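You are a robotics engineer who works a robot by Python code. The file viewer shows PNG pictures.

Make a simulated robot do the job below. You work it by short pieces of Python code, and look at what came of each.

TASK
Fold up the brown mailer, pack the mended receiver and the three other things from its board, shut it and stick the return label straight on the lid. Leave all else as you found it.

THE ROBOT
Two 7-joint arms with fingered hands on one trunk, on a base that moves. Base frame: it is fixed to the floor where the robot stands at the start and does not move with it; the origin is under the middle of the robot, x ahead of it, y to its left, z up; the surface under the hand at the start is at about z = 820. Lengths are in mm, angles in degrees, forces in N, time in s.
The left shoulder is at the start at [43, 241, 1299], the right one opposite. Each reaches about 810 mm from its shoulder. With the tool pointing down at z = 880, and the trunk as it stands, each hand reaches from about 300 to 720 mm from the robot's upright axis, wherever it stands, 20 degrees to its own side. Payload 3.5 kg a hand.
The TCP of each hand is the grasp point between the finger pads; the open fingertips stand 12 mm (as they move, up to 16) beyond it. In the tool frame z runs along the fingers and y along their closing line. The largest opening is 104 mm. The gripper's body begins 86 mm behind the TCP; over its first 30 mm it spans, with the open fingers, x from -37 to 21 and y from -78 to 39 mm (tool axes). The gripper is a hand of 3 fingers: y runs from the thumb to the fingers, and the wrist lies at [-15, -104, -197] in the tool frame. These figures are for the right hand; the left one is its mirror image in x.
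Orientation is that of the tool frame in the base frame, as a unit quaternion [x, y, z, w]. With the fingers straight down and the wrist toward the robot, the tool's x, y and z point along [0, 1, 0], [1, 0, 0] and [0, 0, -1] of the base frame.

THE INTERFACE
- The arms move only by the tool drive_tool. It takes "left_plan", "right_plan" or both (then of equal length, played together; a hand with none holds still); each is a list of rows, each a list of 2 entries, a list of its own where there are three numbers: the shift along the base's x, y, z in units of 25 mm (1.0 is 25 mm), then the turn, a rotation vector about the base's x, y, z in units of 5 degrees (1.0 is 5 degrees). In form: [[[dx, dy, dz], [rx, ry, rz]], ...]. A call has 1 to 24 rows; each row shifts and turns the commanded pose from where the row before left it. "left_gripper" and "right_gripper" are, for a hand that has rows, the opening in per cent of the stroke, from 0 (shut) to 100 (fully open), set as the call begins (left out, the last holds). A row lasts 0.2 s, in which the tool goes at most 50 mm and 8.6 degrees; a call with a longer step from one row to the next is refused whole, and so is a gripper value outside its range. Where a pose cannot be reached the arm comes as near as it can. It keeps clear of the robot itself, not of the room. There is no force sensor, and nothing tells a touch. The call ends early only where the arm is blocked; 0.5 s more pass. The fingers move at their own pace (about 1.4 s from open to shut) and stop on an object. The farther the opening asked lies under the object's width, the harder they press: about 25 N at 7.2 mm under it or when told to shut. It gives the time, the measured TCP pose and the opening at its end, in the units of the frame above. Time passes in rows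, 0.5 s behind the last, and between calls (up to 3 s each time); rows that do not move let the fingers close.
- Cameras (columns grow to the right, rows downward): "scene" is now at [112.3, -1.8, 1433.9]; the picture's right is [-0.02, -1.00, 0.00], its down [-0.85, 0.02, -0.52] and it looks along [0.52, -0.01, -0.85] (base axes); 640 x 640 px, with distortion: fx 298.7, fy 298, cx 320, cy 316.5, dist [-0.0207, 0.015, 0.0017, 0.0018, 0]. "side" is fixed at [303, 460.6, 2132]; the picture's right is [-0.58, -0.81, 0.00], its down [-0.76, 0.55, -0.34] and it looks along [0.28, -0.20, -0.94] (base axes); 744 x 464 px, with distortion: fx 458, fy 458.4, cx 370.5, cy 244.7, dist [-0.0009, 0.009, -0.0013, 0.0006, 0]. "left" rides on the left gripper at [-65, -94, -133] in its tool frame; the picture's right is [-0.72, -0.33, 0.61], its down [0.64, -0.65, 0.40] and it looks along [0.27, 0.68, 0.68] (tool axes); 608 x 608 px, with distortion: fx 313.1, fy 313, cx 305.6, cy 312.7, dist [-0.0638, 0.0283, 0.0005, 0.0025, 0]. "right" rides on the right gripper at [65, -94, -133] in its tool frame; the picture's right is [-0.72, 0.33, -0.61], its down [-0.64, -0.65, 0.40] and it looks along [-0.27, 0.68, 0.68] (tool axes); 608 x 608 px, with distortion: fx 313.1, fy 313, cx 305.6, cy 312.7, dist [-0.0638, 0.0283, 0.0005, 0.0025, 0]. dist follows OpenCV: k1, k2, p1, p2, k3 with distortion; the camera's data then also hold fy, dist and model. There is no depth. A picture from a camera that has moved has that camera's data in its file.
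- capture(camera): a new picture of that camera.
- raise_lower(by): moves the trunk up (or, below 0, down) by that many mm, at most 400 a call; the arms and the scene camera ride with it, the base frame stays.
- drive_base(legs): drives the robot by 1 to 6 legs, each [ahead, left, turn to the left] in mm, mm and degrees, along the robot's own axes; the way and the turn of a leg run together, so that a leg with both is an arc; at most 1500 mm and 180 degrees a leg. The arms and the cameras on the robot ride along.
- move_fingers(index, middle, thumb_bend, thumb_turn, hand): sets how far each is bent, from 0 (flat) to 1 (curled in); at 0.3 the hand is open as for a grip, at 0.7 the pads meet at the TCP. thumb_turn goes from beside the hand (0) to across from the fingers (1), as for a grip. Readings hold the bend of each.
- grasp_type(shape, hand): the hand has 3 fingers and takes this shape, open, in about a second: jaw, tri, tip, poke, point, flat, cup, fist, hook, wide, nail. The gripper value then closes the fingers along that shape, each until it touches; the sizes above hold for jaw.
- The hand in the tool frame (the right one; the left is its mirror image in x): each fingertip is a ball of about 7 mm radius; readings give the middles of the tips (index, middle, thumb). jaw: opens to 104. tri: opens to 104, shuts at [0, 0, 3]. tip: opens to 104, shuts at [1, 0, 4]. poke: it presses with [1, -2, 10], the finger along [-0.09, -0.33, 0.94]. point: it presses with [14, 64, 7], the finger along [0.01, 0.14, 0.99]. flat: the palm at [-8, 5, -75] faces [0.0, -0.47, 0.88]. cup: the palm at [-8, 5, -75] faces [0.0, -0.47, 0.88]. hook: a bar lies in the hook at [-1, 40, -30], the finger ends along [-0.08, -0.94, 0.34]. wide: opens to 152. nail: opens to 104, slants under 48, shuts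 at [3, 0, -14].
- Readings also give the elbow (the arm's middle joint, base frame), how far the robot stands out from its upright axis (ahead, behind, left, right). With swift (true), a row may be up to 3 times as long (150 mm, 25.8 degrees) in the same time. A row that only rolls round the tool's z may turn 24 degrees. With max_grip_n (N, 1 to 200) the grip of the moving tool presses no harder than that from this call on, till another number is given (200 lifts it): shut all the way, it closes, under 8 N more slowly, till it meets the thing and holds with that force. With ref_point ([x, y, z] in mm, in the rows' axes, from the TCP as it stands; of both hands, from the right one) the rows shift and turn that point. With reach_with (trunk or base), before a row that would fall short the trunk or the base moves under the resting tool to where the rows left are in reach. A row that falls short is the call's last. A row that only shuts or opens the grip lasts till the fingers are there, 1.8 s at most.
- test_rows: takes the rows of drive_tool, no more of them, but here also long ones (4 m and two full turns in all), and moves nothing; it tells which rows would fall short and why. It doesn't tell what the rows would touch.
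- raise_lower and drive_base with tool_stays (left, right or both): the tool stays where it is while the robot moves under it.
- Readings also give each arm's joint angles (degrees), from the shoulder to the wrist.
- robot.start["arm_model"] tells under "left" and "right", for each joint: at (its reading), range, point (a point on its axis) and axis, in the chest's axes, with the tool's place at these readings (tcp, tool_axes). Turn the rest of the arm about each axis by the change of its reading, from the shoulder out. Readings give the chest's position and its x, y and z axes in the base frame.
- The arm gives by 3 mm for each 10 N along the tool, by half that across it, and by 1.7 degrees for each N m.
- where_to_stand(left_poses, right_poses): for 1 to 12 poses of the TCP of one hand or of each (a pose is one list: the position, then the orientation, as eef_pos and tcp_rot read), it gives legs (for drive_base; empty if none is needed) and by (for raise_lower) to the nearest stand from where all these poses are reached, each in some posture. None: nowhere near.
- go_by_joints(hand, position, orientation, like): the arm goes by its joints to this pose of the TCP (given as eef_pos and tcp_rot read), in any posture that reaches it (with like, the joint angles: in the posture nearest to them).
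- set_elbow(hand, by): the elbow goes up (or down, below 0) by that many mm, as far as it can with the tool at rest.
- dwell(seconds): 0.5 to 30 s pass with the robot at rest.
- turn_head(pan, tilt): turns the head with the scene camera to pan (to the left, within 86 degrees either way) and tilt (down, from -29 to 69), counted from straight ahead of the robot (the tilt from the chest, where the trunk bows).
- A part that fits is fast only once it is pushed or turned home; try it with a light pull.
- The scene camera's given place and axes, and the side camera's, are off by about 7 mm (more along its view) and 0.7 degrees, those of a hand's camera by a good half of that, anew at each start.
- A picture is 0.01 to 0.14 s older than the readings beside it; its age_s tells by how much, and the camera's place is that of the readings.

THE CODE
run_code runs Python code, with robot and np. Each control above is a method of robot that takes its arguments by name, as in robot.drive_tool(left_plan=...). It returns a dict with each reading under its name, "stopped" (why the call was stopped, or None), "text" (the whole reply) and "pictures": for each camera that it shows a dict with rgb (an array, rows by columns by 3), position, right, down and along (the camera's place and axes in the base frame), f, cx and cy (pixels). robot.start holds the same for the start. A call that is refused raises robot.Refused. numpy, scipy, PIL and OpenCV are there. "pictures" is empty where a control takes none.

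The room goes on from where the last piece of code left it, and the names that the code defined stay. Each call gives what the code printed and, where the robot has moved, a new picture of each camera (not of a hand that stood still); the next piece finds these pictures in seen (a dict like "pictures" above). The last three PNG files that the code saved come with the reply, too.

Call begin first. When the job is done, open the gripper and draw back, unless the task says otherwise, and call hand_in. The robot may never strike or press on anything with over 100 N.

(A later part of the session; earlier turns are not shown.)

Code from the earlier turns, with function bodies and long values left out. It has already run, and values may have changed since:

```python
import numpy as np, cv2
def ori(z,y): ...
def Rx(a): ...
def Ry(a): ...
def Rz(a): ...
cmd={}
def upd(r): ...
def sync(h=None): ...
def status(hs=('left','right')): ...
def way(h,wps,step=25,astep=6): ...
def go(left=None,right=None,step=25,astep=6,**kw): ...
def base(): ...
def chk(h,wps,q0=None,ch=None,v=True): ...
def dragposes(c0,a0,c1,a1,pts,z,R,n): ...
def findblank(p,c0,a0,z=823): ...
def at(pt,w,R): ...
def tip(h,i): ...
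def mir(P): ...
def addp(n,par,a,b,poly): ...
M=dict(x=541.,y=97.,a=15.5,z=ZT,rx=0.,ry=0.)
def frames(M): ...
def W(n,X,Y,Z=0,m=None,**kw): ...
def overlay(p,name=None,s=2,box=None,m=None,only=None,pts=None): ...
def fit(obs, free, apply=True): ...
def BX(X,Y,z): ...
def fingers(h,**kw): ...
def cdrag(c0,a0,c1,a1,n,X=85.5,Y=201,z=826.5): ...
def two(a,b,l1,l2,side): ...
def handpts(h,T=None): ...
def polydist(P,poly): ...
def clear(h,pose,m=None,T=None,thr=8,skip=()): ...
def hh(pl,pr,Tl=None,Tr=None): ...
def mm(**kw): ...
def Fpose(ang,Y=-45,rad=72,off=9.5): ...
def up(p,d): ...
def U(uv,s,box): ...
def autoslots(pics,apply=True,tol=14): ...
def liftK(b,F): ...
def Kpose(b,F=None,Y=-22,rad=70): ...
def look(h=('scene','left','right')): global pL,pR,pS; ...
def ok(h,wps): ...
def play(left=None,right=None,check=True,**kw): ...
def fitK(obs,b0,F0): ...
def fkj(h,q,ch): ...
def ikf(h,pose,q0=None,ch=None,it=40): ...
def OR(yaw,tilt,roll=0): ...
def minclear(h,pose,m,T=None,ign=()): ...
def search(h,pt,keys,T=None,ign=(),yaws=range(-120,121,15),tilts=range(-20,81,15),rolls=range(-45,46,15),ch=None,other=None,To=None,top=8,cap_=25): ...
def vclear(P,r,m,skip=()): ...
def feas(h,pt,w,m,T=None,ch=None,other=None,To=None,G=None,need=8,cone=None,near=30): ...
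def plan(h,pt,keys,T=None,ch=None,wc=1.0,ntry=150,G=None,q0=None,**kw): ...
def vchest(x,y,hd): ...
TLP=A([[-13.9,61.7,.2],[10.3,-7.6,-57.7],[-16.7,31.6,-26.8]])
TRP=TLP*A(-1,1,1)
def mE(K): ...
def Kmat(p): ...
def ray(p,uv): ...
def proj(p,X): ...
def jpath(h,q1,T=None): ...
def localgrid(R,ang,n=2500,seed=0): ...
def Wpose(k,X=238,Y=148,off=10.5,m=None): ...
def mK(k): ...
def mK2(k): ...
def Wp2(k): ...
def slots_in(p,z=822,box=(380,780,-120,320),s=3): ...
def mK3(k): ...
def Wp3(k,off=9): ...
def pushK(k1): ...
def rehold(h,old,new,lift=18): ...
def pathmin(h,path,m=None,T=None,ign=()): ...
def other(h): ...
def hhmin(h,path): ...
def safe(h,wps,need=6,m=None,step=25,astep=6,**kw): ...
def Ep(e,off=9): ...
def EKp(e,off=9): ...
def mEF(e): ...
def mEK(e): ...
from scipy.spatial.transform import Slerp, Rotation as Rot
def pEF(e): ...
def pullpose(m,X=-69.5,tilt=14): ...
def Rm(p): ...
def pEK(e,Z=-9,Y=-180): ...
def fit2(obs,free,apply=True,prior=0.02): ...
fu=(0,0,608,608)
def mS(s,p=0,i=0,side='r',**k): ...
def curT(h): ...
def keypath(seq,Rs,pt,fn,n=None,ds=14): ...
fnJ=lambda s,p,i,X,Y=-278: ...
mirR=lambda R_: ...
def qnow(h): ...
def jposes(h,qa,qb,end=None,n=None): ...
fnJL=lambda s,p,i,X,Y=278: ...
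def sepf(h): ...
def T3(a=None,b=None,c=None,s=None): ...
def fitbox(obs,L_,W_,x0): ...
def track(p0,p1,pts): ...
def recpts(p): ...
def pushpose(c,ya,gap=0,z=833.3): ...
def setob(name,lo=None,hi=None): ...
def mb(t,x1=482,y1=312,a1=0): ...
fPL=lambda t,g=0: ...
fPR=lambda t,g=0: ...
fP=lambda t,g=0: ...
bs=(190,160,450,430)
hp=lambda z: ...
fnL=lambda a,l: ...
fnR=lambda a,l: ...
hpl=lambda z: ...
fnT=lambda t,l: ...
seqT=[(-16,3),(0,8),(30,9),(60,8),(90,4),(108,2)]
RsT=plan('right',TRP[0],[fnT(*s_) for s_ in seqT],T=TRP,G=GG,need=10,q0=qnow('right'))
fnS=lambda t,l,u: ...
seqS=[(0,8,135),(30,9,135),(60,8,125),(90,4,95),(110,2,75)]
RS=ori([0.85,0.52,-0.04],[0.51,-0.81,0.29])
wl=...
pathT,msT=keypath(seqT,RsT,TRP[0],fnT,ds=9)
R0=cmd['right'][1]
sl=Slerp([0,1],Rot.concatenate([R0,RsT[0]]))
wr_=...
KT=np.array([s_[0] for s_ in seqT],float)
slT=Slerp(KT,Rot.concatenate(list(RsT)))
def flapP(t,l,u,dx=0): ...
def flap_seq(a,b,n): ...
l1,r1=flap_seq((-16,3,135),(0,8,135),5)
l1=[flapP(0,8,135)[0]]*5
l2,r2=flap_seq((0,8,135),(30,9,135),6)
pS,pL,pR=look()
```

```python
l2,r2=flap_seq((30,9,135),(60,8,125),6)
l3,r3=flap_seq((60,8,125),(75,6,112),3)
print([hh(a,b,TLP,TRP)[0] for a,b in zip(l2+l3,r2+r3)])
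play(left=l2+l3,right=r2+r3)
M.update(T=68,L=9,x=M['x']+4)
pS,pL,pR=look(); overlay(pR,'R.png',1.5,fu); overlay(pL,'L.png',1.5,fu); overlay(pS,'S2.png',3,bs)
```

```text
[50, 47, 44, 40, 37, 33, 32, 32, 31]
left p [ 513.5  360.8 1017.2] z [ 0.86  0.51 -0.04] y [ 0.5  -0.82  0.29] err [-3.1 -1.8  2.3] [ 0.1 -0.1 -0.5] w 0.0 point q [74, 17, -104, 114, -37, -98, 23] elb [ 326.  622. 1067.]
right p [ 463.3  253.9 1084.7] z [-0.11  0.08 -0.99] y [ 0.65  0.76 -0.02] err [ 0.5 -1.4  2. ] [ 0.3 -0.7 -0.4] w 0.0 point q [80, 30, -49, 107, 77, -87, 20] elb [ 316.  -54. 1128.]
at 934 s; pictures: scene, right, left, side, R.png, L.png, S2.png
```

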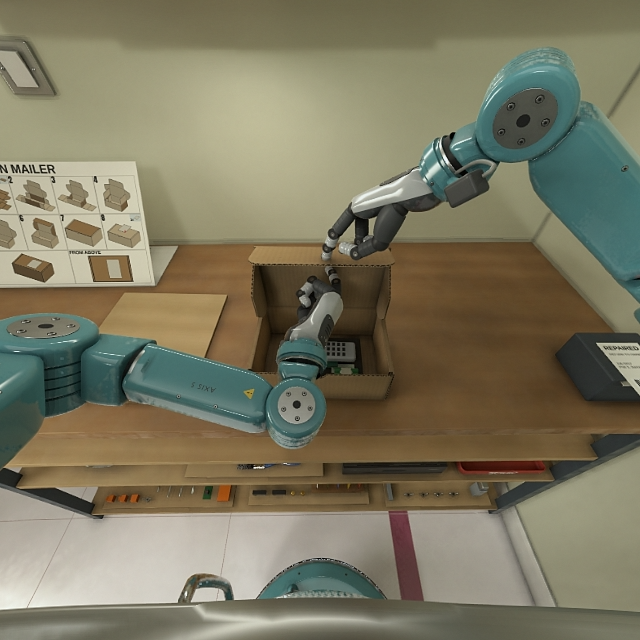

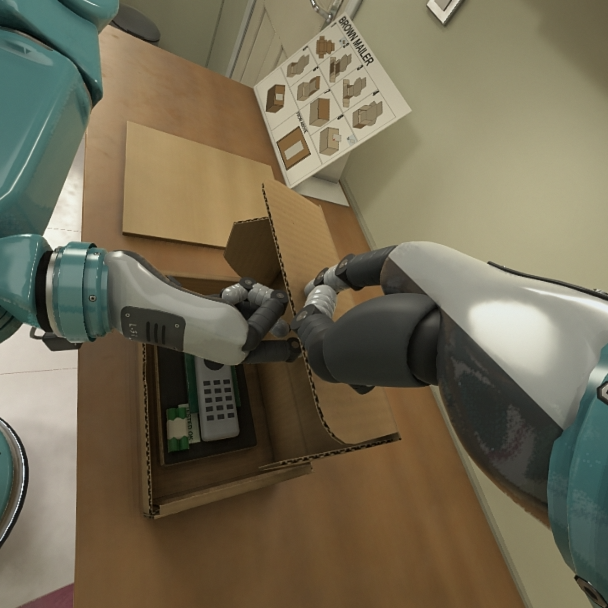

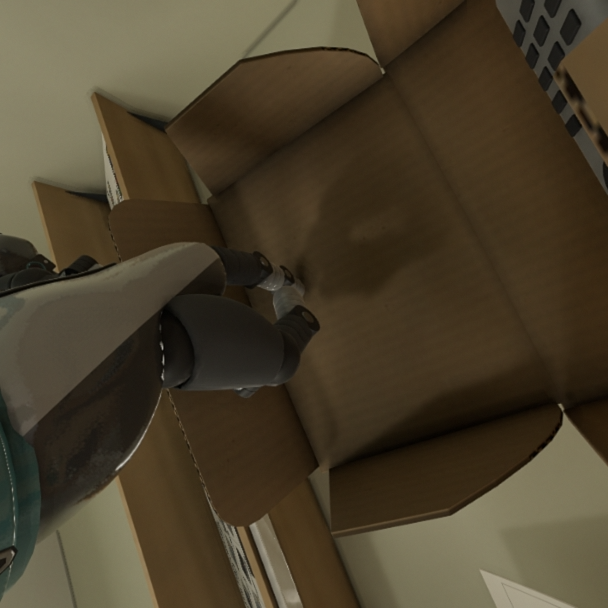

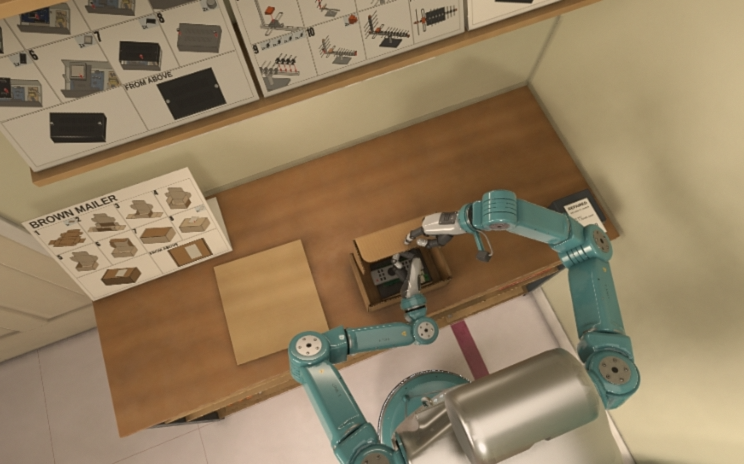

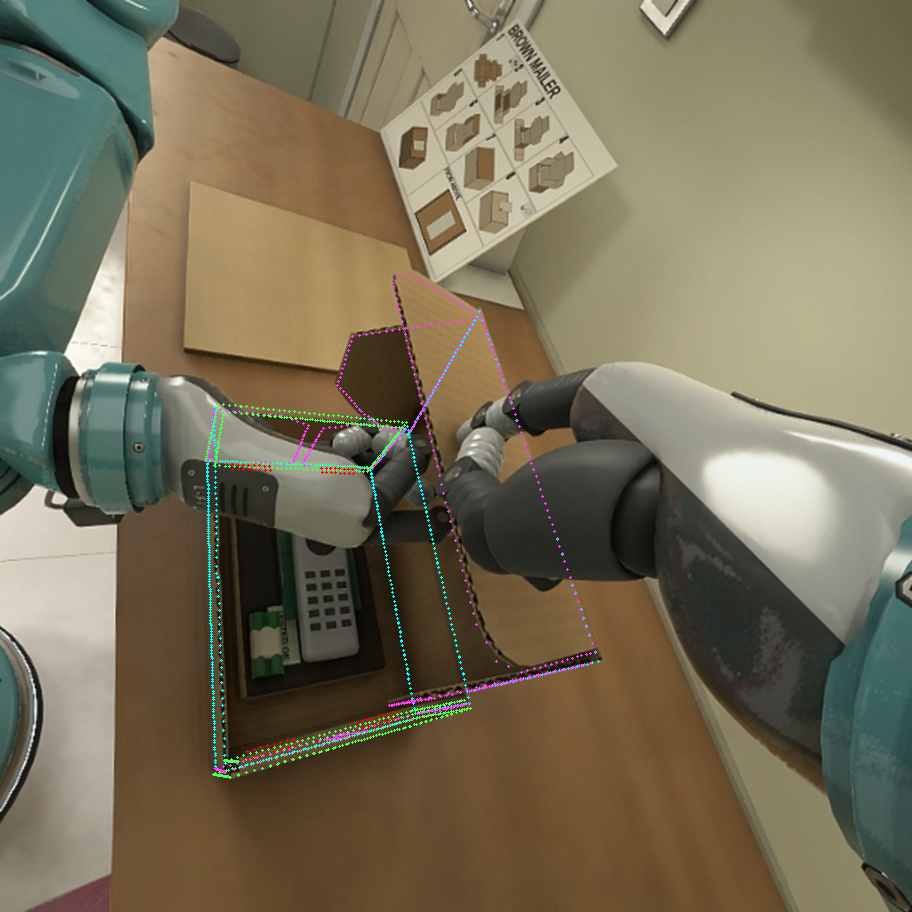

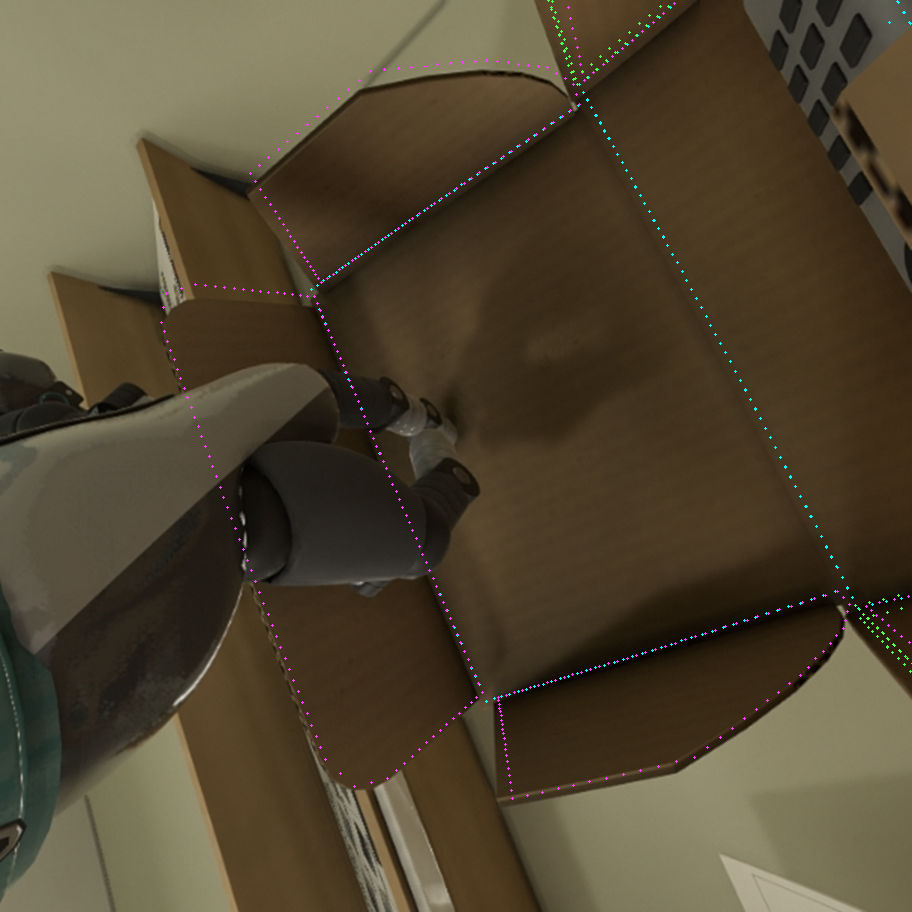

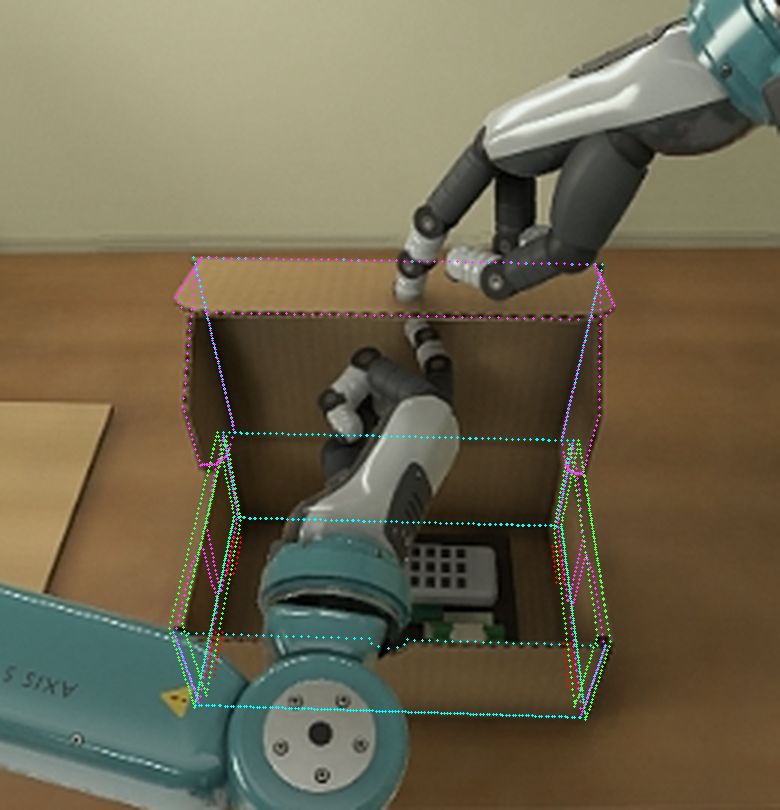

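```python
l2,r2=flap_seq((72,7.5,112),(90,6,95),4)
l3,r3=flap_seq((90,6,95),(108,4,77),4)
print([hh(a,b,TLP,TRP)[0] for a,b in zip(l2+l3,r2+r3)], clear('left',l3[-1],mm(T=108,L=6),TLP,thr=25))
play(left=l2+l3,right=r2+r3)
M.update(T=104,L=6)
pS,pL,pR=look(); overlay(pR,'R.png',1.5,fu); overlay(pL,'L.png',1.5,fu); overlay(pS,'S2.png',3,bs)
```

```text
[32, 31, 31, 30, 30, 30, 30, 30] {'F:cam': 22, 'L:index': -3, 'T:middleP': 17, 'T:palm': 20}
left p [524.2 360.1 981.9] z [ 0.85  0.52 -0.04] y [ 0.51 -0.81  0.29] err [-1.8 -2.4  1.5] [ 0.1 -0.  -0.3] w 0.0 point q [71, 16, -107, 107, -40, -96, 28] elb [ 316.  615. 1051.]
right p [ 470.6  253.7 1050.5] z [-0.06  0.05 -1.  ] y [ 0.64  0.77 -0.  ] err [-0.4 -1.1  2.3] [ 0.7 -1.  -0.2] w 96.2 point q [76, 31, -52, 109, 71, -84, 18] elb [ 309.  -62. 1111.]
at 936 s; pictures: scene, right, left, side, R.png, L.png, S2.png
```

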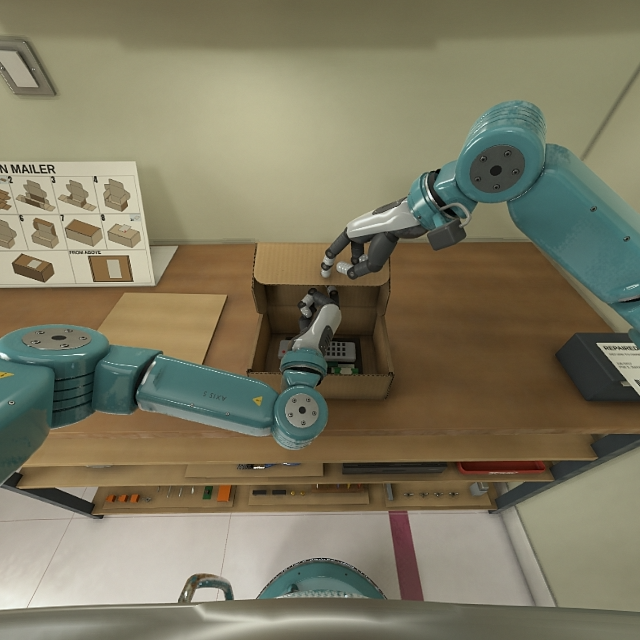

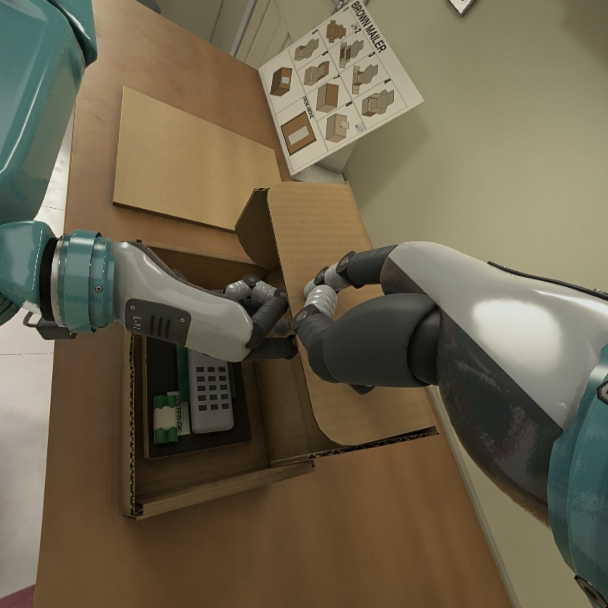

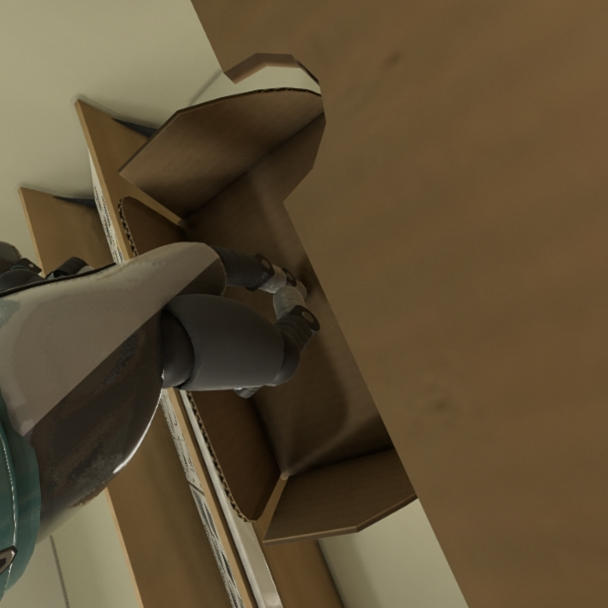

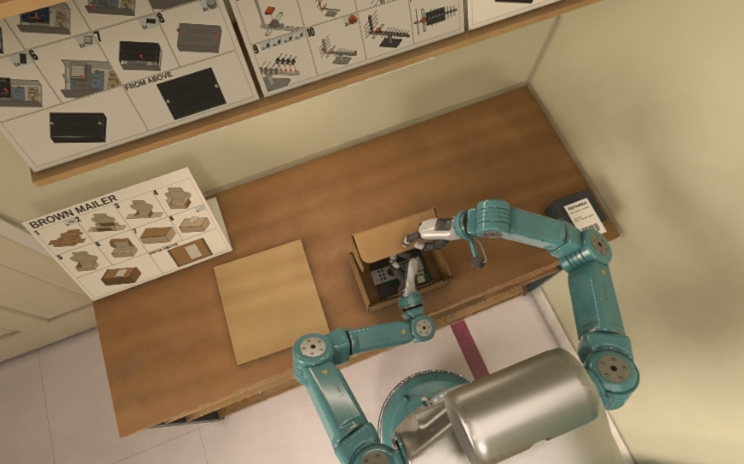

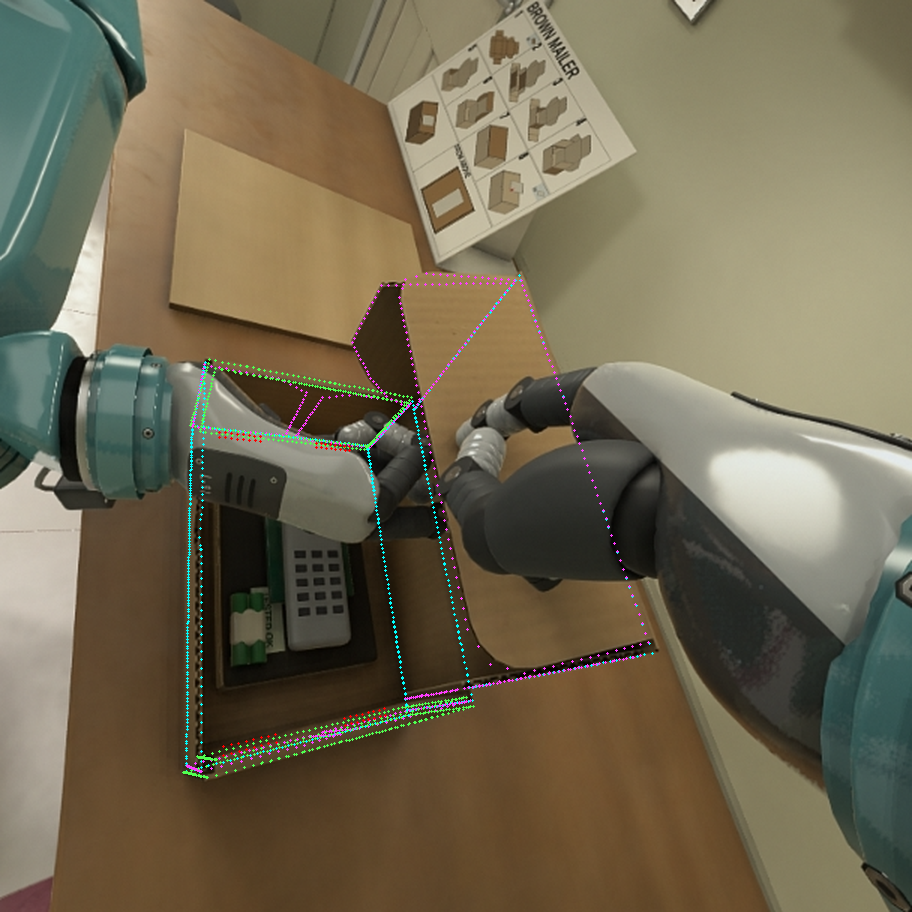

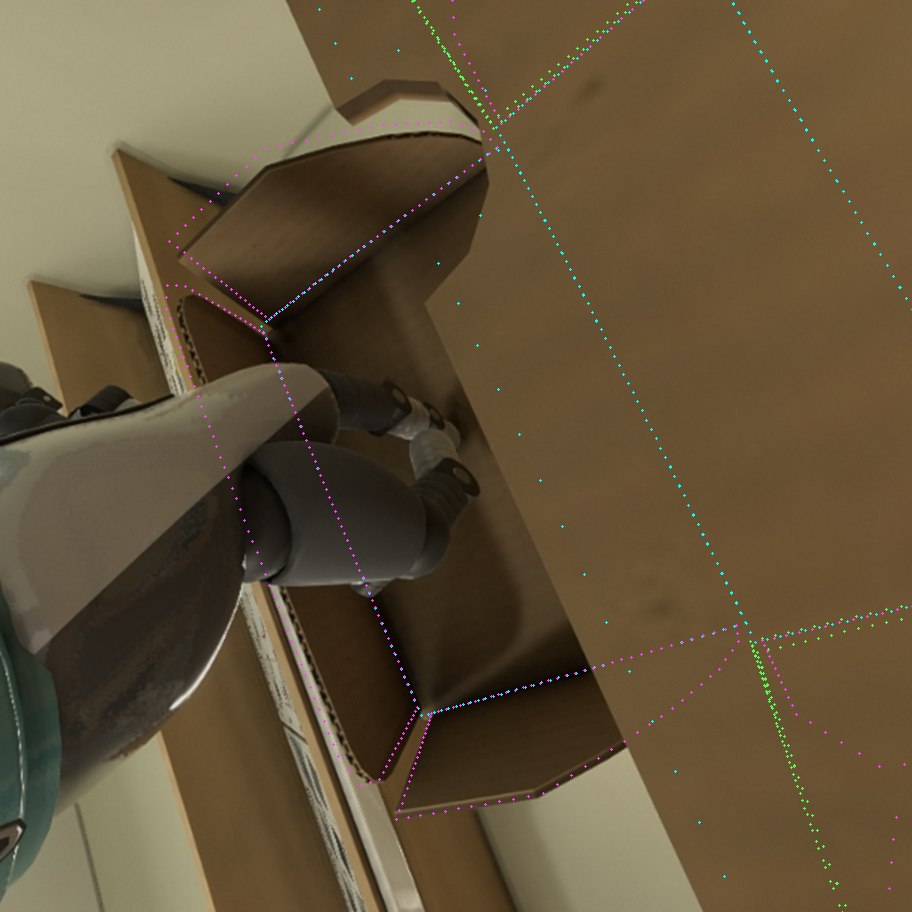

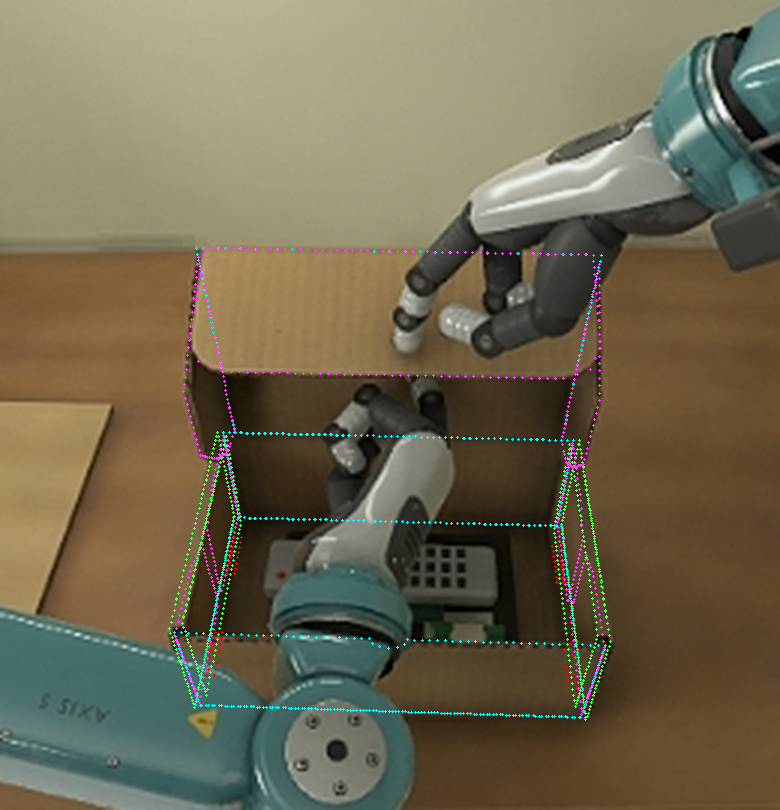

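```python
M.update(T=105,L=6)
R0=cmd['left'][1]; RdL=Ry(-6)*Rz(15)*ori([0,0,-1],[0,-1,0]); sl=Slerp([0,1],Rot.concatenate([R0,RdL]))
wl=[at(TLP[0],np.array([470,318,990.]),R0), at(TLP[0],np.array([435,360,992.]),R0), at(TLP[0],np.array([420,470,1000.]),sl(0.5)), at(TLP[0],np.array([440,520,1030.]),RdL)]
pw_=way('left',wl)
print(ok('left',wl),pathmin('left',pw_[1:],T=TLP), min(hh(p,cmd['right'],TLP,TRP)[0] for p in pw_)); chk('left',wl)
fnC=lambda l,t,r=64:(W('T',319.5+r,-3,-9,m=mm(T=t,L=l)),mm(T=t,L=l))
seqC=[(6,105),(25,103),(45,104),(56,108),(63,108)]
for s_ in seqC: print(s_,np.round(fnC(*s_)[0]),np.round(W('T',399,0,0,m=fnC(*s_)[1])))
print(W('F',-165,20,0))
RsC=plan('right',TRP[0],[fnC(*s_) for s_ in seqC],T=TRP,G=localgrid(cmd['right'][1],75,6000),need=8,q0=qnow('right'))
```

```text
left hand would fall short: row 2, 3, 4 (row 2: the arm would meet the robot's body; short by 24.0 mm and 0.0 degrees; another posture of the arm reaches the last pose; with reach_with the robot looks for a place from which the rows are in reach)
False (28, 'T:middleP') 35
left [437. 372. 985.] ep 0 er 0 [66, 17, -111, 121, -48, -110, 20] elb [ 302.  617. 1032.] wr [214. 357. 977.]
left [402. 414. 987.] ep 0 er 0 [64, 24, -115, 131, -55, -113, 17] elb [ 285.  654. 1025.] wr [179. 399. 979.]
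left [ 401.  530. 1004.] ep 44 er 7 [83, 77, -88, 142, 31, -44, 8] elb [ 148.  844. 1171.] wr [ 287.  604. 1141.]
left [ 437.  583. 1030.] ep 0 er 0 [86, 72, -70, 111, 109, -66, -41] elb [ 172.  836. 1179.] wr [ 404.  688. 1225.]
(6, 105) [ 496.  313. 1049.] [ 484.  317. 1035.]
(25, 103) [ 453.  315. 1019.] [ 446.  318. 1002.]
(45, 104) [423. 316. 971.] [423. 319. 953.]
(56, 108) [418. 316. 940.] [422. 319. 922.]
(63, 108) [415. 316. 921.] [422. 319. 904.]
[408.97820299 339.60464017 907.91313692]
3525 150 | 3480 150 | 2788 150 | 2159 150 | 1756 150 | 
z [ 0.73 -0.13 -0.67] y [0.66 0.36 0.66] cl 26 [58, 23, -82, 133, -27, -97, 53]
z [ 0.86 -0.14 -0.49] y [0.5  0.39 0.77] cl 27 [42, 25, -88, 129, -57, -88, 54]
z [ 0.87 -0.08 -0.48] y [0.48 0.34 0.81] cl 31 [28, 26, -85, 123, -71, -79, 64]
z [ 0.84 -0.03 -0.54] y [0.52 0.28 0.81] cl 25 [22, 26, -81, 119, -74, -75, 71]
z [ 0.84 -0.03 -0.54] y [0.52 0.28 0.81] cl 24 [19, 25, -80, 115, -77, -72, 74]
at 936 s; pictures: scene, side
```

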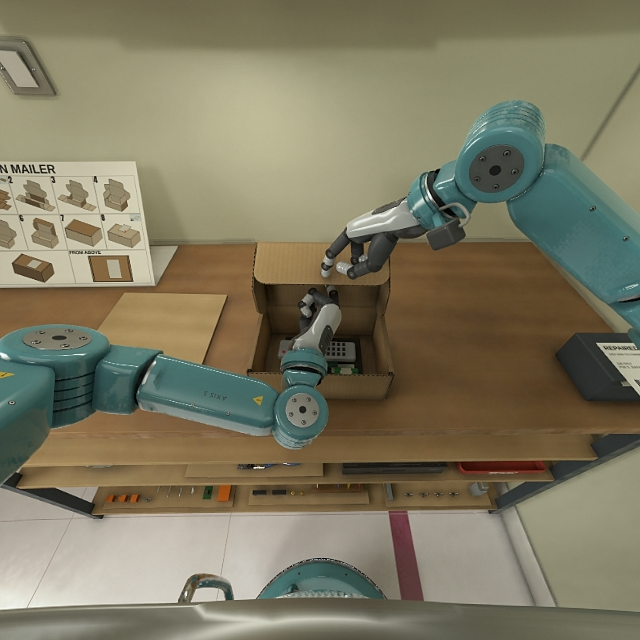

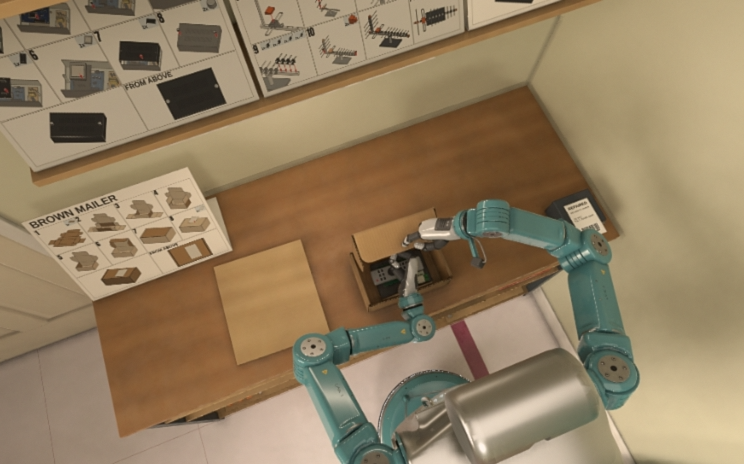

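```python
R0=cmd['left'][1]
wl=[at(TLP[0],np.array([505,314,988.]),Rz(-6)*R0), at(TLP[0],np.array([465,330,992.]),Rz(-32)*R0), at(TLP[0],np.array([440,390,1000.]),Rz(-62)*R0)]
R1=wl[-1][1]; sl=Slerp([0,1],Rot.concatenate([R1,RdL]))
wl+=[at(TLP[0],np.array([435,440,1030.]),sl(0.5)), at(TLP[0],np.array([450,490,1060.]),RdL)]
pw_=way('left',wl)
print(ok('left',wl),pathmin('left',pw_[1:],T=TLP), min(hh(p,cmd['right'],TLP,TRP)[0] for p in pw_)); chk('left',wl)
Rr0=cmd['right'][1]
for tl in (15,20,25,30):
  for yw in (-15,0,10):
    R_=Ry(-tl)*Rz(yw)*ori([0,0,-1],[0.64,0.77,0])
    p_=at(TRP[0],fnC(63,108)[0],R_)
    print(tl,yw,clear('right',p_,fnC(63,108)[1],TRP,thr=18), np.round(p_[0]+R_.apply([-15,-104,-197])))
```

```text
True (32, 'T:middleP') 37
left [478. 371. 983.] ep 0 er 0 [70, 22, -111, 119, -45, -97, 26] elb [ 306.  644. 1051.] wr [254. 380. 975.]
left [465. 393. 987.] ep 0 er 0 [82, 43, -124, 127, -60, -68, 46] elb [ 278.  744. 1114.] wr [268. 499. 979.]
left [472. 445. 995.] ep 0 er 0 [105, 53, -145, 112, -110, -55, 107] elb [ 249.  789. 1196.] wr [354. 635. 987.]
left [ 449.  501. 1021.] ep 0 er 0 [111, 78, -118, 129, -63, 10, 98] elb [ 141.  847. 1202.] wr [ 333.  655. 1134.]
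left [ 447.  553. 1060.] ep 0 er 0 [133, 65, -122, 110, -56, 52, 136] elb [ 186.  820. 1268.] wr [ 414.  658. 1255.]
15 -15 {'F:index': 7, 'T:index': 1} [ 250.  197. 1080.]
15 0 {'F:index': 7, 'T:index': 1, 'T:middleP': 14, 'T:middle': 14} [ 284.  170. 1089.]
15 10 {'F:index': 7, 'L:middleP': 17, 'T:index': 1, 'T:middleP': 7, 'T:middle': 7} [ 309.  158. 1096.]
20 -15 {'F:index': 7, 'T:index': 1} [ 236.  197. 1065.]
20 0 {'F:index': 7, 'T:index': 1, 'T:middleP': 16, 'T:middle': 16} [ 269.  170. 1077.]
20 10 {'F:index': 7, 'T:index': 1, 'T:middleP': 10, 'T:middle': 10} [ 294.  158. 1086.]
25 -15 {'F:index': 7, 'T:index': 1} [ 225.  197. 1049.]
25 0 {'F:index': 7, 'T:index': 1} [ 256.  170. 1064.]
25 10 {'F:index': 7, 'T:index': 1, 'T:middleP': 12, 'T:middle': 12} [ 280.  158. 1075.]
30 -15 {'F:index': 7, 'T:index': 1} [ 214.  197. 1032.]
30 0 {'F:index': 7, 'T:index': 1} [ 244.  170. 1050.]
30 10 {'F:index': 7, 'T:index': 1, 'T:middleP': 15, 'T:middle': 15} [ 267.  158. 1063.]
at 936 s; pictures: scene, side
```

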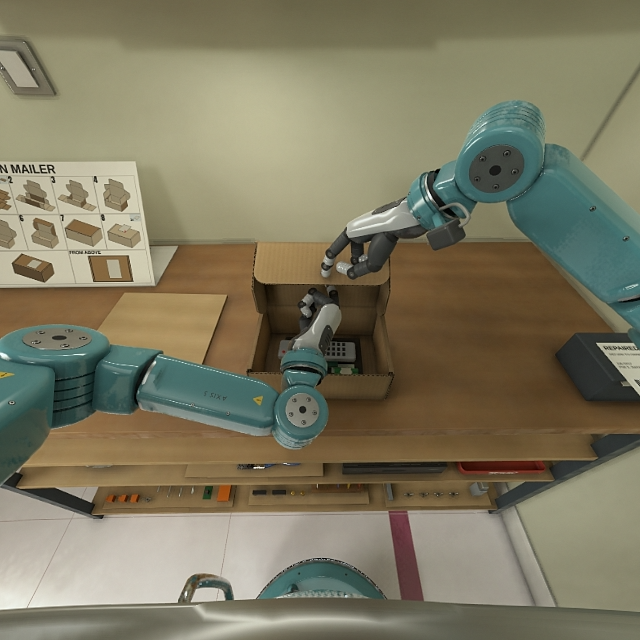

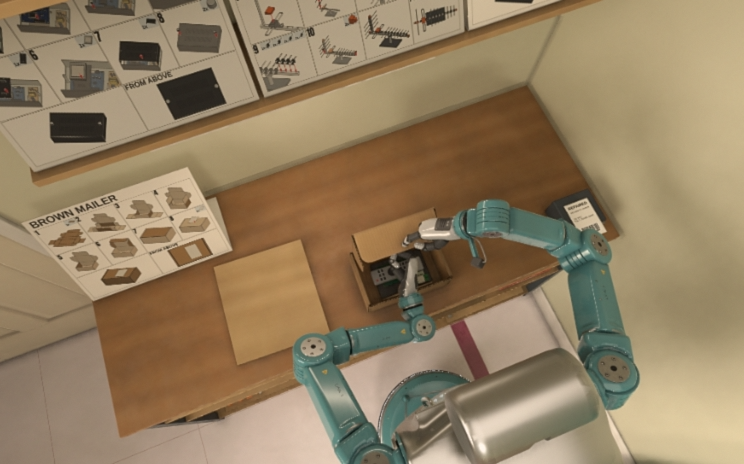

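```python
R0=cmd['left'][1]; R2=Rz(-20)*R0; sl=Slerp([0,1],Rot.concatenate([R2,RdL]))
wl=[at(TLP[0],np.array([505,314,988.]),Rz(-6)*R0), at(TLP[0],np.array([468,325,992.]),sl(0.12)), at(TLP[0],np.array([458,345,995.]),sl(0.45)), at(TLP[0],np.array([445,370,1000.]),sl(0.75)),at(TLP[0],np.array([435,420,1020.]),RdL), at(TLP[0],np.array([450,490,1060.]),RdL)]
pw_=way('left',wl)
print(ok('left',wl),pathmin('left',pw_[1:],T=TLP), min(hh(p,cmd['right'],TLP,TRP)[0] for p in pw_)); chk('left',wl)
Rc=lambda tl,yw=0: Ry(-tl)*Rz(yw)*ori([0,0,-1],[0.64,0.77,0])
RsC=[cmd['right'][1],Rc(3),Rc(12,2),Rc(19,2),Rc(21,2)]
pathC,msC=keypath(seqC,RsC,TRP[0],fnC,ds=8)
print(len(pathC),ok('right',pathC[1:])); chk('right',[at(TRP[0],fnC(*s_)[0],R_) for s_,R_ in zip(seqC,RsC)]);
print([minclear('right',p,m,TRP,ign=('T:index',)) for p,m in list(zip(pathC,msC))[::3]])
```

```text
True (32, 'T:middleP') 37
left [478. 371. 983.] ep 0 er 0 [70, 22, -111, 119, -45, -97, 26] elb [ 306.  644. 1051.] wr [254. 380. 975.]
left [456. 387. 989.] ep 0 er 0 [77, 38, -114, 134, -40, -80, 33] elb [ 289.  720. 1095.] wr [ 244.  455. 1016.]
left [449. 408. 994.] ep 0 er 0 [93, 48, -107, 141, 3, -61, 34] elb [ 274.  764. 1170.] wr [ 277.  491. 1111.]
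left [ 439.  433. 1000.] ep 0 er 0 [108, 56, -106, 133, 53, -42, 15] elb [ 246.  790. 1220.] wr [ 335.  529. 1173.]
left [ 432.  483. 1020.] ep 0 er 0 [104, 61, -94, 118, 102, -52, -22] elb [ 225.  807. 1213.] wr [ 399.  588. 1215.]
left [ 447.  553. 1060.] ep 0 er 0 [107, 68, -90, 110, 114, -62, -37] elb [ 193.  825. 1217.] wr [ 414.  658. 1255.]
23 True
right [ 467.  257. 1049.] ep 0 er 0 [77, 31, -53, 108, 72, -84, 19] elb [ 312.  -58. 1114.] wr [ 426.  160. 1247.]
right [ 424.  259. 1018.] ep 0 er 0 [71, 34, -56, 125, 60, -83, 27] elb [ 293.  -75. 1090.] wr [ 359.  169. 1212.]
right [397. 259. 966.] ep 0 er 0 [61, 39, -62, 136, 41, -78, 28] elb [ 261.  -93. 1054.] wr [ 305.  167. 1148.]
right [393. 259. 931.] ep 0 er 0 [53, 41, -67, 138, 24, -73, 28] elb [ 235. -100. 1029.] wr [ 279.  167. 1101.]
right [390. 259. 911.] ep 0 er 0 [49, 41, -69, 138, 17, -70, 28] elb [ 222. -102. 1017.] wr [ 271.  167. 1077.]
[(28, 'T:middleP'), (27, 'T:middleP'), (27, 'T:middleP'), (25, 'T:middleP'), (23, 'T:middleP'), (21, 'T:middleP'), (19, 'T:middleP'), (12, 'F:index')]
at 936 s; pictures: scene, side
```

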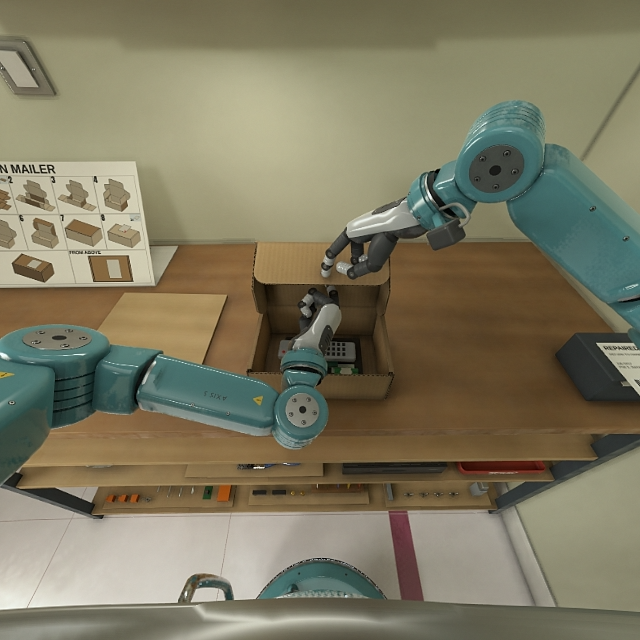

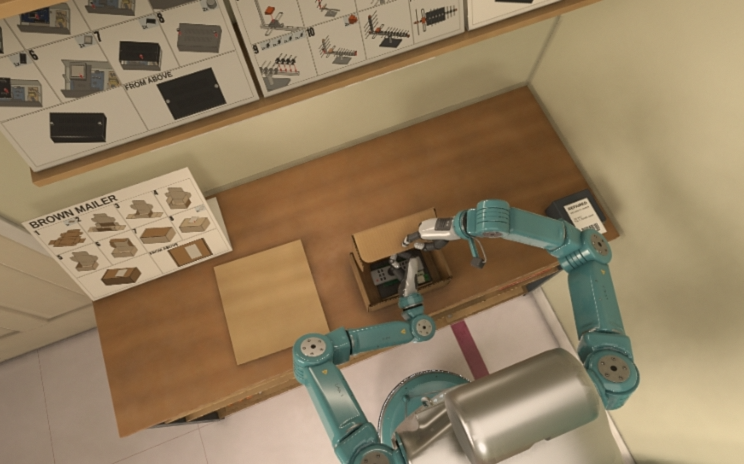

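```python
go(left=wl,step=15,astep=6)
pS1,_,pR1=look()
rel=[at(TRP[0],fnT(t,5)[0],cmd['right'][1]) for t in (100,92,84,76,68,60,52)]
play(right=rel)
go(right=[up(cmd['right'],np.array([0,0,25.]))],step=12)
r=robot.drive_base(legs=[[-45,0,0]]); upd(r); sync()
print(r['stopped'], base()); status()
M.update(T=68,L=6)
pS,pL,pR=look(); overlay(pR,'R.png',1.5,fu); overlay(pL,'L.png',1.5,fu); overlay(pS,'S2.png',3,bs)
```

```text
left p [ 444.1  553.3 1059.7] z [ 0.11 -0.   -0.99] y [ 0.26 -0.97  0.03] err [-3.4  0.1 -0.2] [-0.  -0.3  0. ] w 96.0 point q [123, 67, -109, 111, 119, -56, -40] elb [ 187.  825. 1247.]
right p [ 484.5  252.5 1107.9] z [-0.06  0.04 -1.  ] y [ 0.64  0.76 -0.01] err [ 0.6 -1.8  0.8] [ 0.1 -0.5 -0.3] w 96.0 point q [84, 28, -50, 102, 76, -89, 16] elb [ 326.  -43. 1147.]
right p [ 484.3  254.8 1132.4] z [-0.06  0.04 -1.  ] y [ 0.64  0.77 -0.01] err [0.3 0.5 0.3] [ 0.1 -0.6 -0.1] w 96.0 point q [87, 26, -49, 100, 78, -91, 17] elb [ 329.  -38. 1164.]
None [-59.85552977 317.21004958  -0.2       ]
left p [ 398.9  552.  1060.4] z [ 0.1  -0.   -0.99] y [ 0.25 -0.97  0.03] err [0. 0. 0.] [0. 0. 0.] w 96.0 point q [123, 67, -109, 111, 119, -56, -40] elb [ 138.  827. 1251.]
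right p [ 438.7  253.7 1131.9] z [-0.06  0.04 -1.  ] y [ 0.64  0.77 -0.01] err [0. 0. 0.] [0. 0. 0.] w 96.0 point q [87, 26, -49, 100, 78, -91, 17] elb [ 288.  -39. 1164.]
at 947 s; pictures: scene, right, left, side, R.png, L.png, S2.png
```

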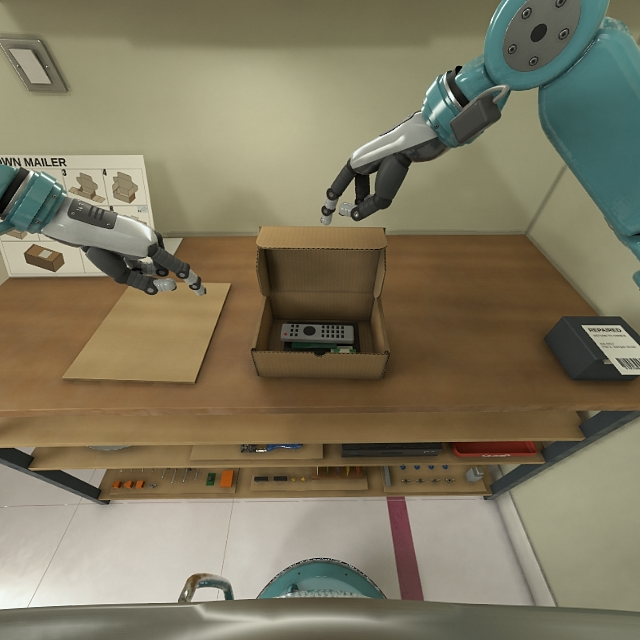

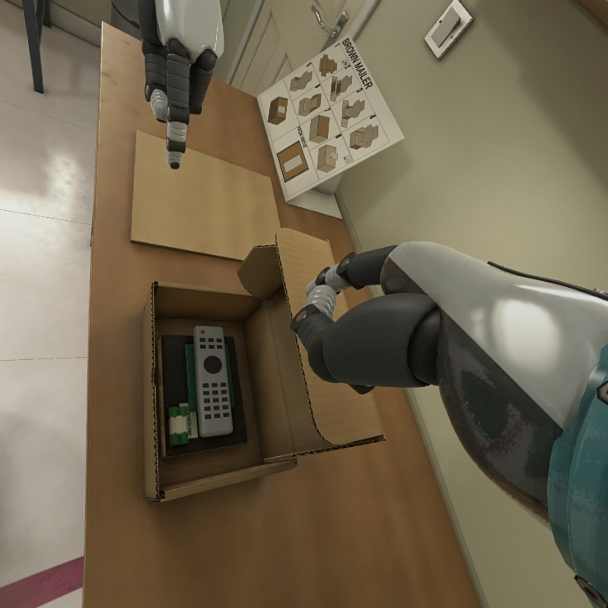

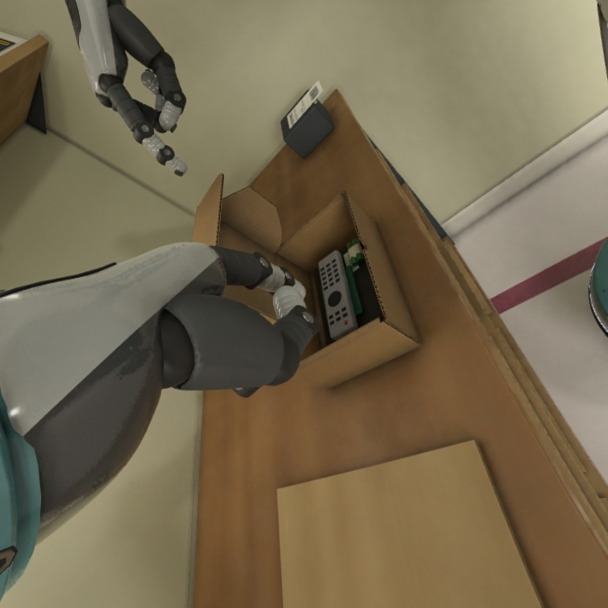

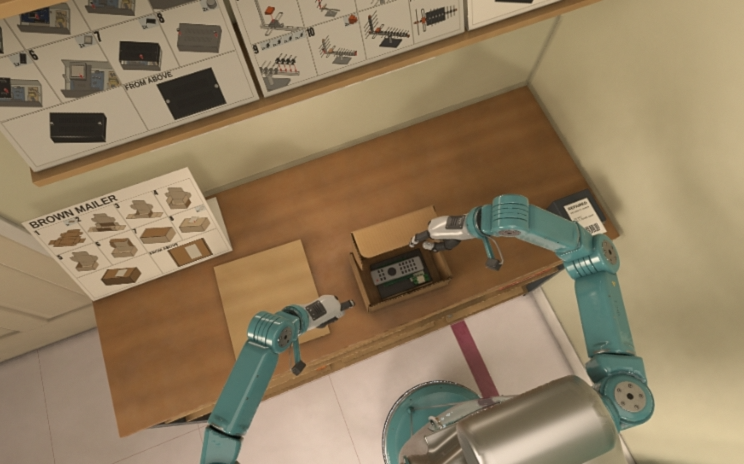

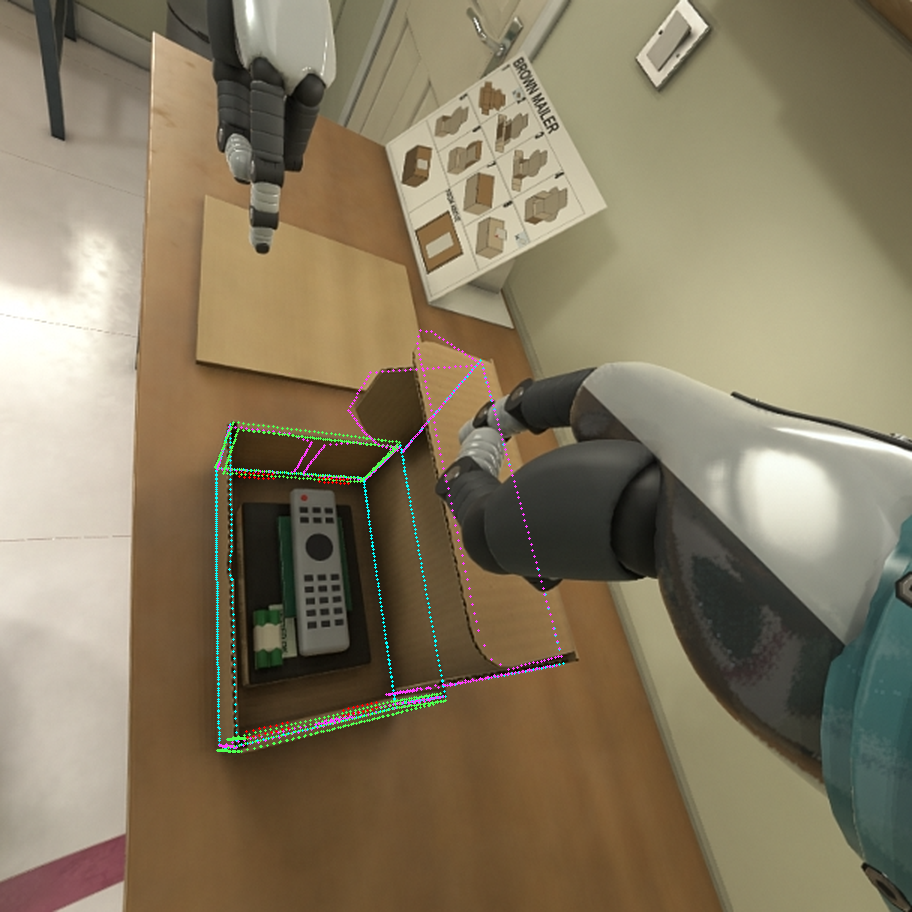

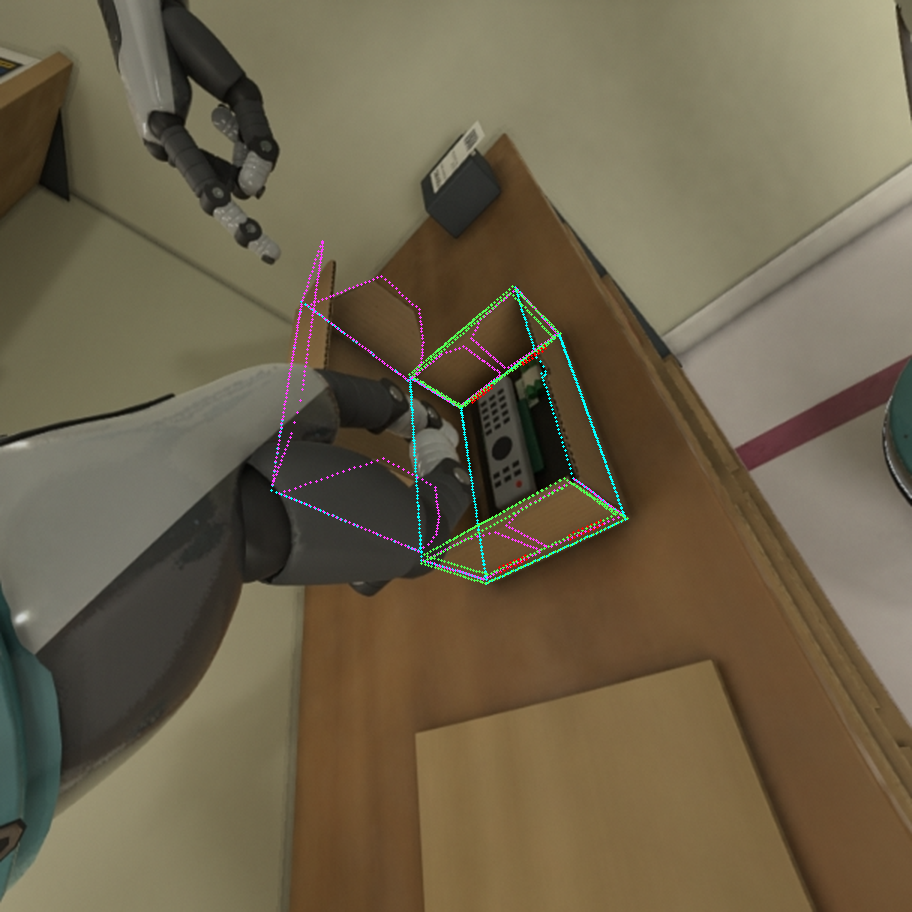

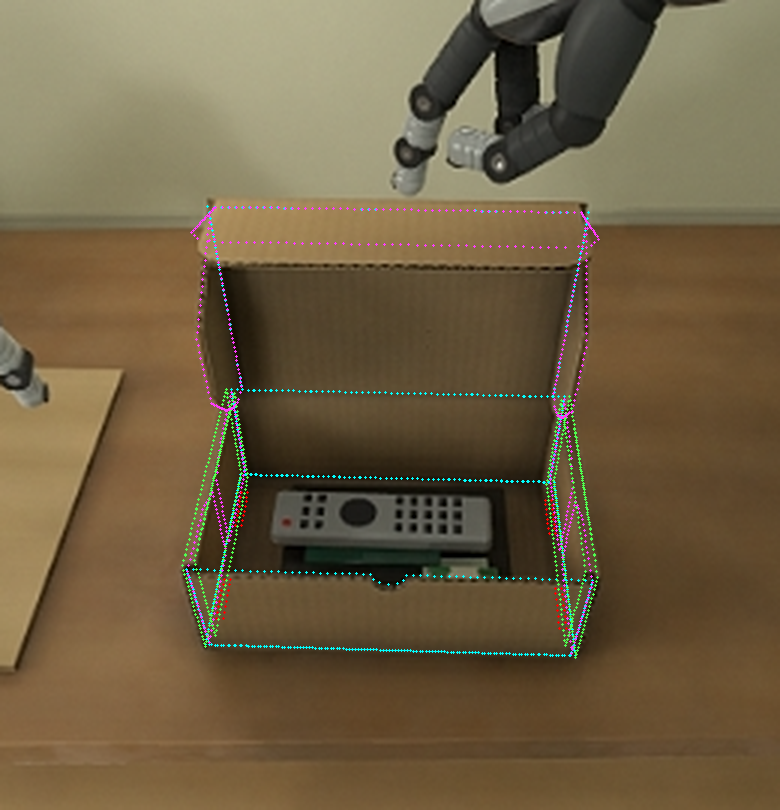

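```python
M['T']=85
obs=[(pS,'L',319.5,111.5,U((209,201),3,bs)),(pS,'L',319.5,-111.5,U((587,205),3,bs)),(pS,'T',399,0,U((395,266),3,bs)),(pL,'T',394,-102,U((333,262),1.5,fu)),
(pR,'L',319.5,-111.5,U((575,658),1.5,fu)),(pR,'L',319.5,111.5,U((492,361),1.5,fu)),(pS,'F',-78.5,121,U((205,646),3,bs)),(pS,'F',-78.5,-121,U((576,657),3,bs)),
(pR,'F',-165,-121,U((237,749),1.5,fu)),(pR,'F',-165,121,U((234,423),1.5,fu)),(pL,'F',-78.5,121,U((627,517),1.5,fu))]
fit2(obs,['x','y','a','L','T'])
overlay(pR,'R.png',2,(100,180,450,540)); overlay(pL,'L.png',3,(180,140,440,400)); overlay(pS,'S2.png',3,bs)
fnLid=lambda l,t,u=85,Y=35:(W('L',165.5+u,Y,-9,m=mm(T=t,L=l)),mm(T=t,L=l))
seqLid=[(40,104),(56,106),(65,106),(80,95),(92,90)]
for s_ in seqLid: print(np.round(fnLid(*s_)[0]))
RsLid=plan('left',TLP[0],[fnLid(*s_) for s_ in seqLid],T=TLP,G=localgrid(cmd['left'][1],45,3000),need=12,q0=qnow('left'))
```

```text
{'x': np.float64(490.8), 'y': np.float64(317.2), 'a': np.float64(-2.0), 'L': np.float64(1.9), 'T': np.float64(86.0)} res [ 0.1 -1.4 -0.7 -1.  -1.1  0.5  0.6 -1.6  0.9  0.5 -0.2  0.6  0.9 -0.4 -1.5 -0.7  0.3 -0.8 -2.7  0.8 -1.2  0.7]
[527. 351. 981.]
[509. 352. 965.]
[501. 352. 954.]
[491. 352. 934.]
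[488. 352. 917.]
306 150 | 888 150 | 1135 150 | 1510 150 | 1733 150 | 
z [ 0.17  0.11 -0.98] y [-0.29 -0.94 -0.16] cl 23 [103, 10, -103, 39, 130, -76, -87]
z [ 0.2   0.08 -0.98] y [-0.35 -0.93 -0.15] cl 28 [102, 15, -103, 50, 129, -71, -87]
z [ 0.2   0.08 -0.98] y [-0.35 -0.93 -0.15] cl 28 [102, 17, -104, 54, 128, -68, -85]
z [ 0.15  0.06 -0.99] y [-0.31 -0.94 -0.11] cl 31 [99, 19, -104, 57, 129, -66, -83]
z [ 0.15  0.06 -0.99] y [-0.31 -0.94 -0.11] cl 31 [98, 19, -105, 58, 128, -64, -84]
at 948 s; pictures: scene, side, R.png, L.png, S2.png
```

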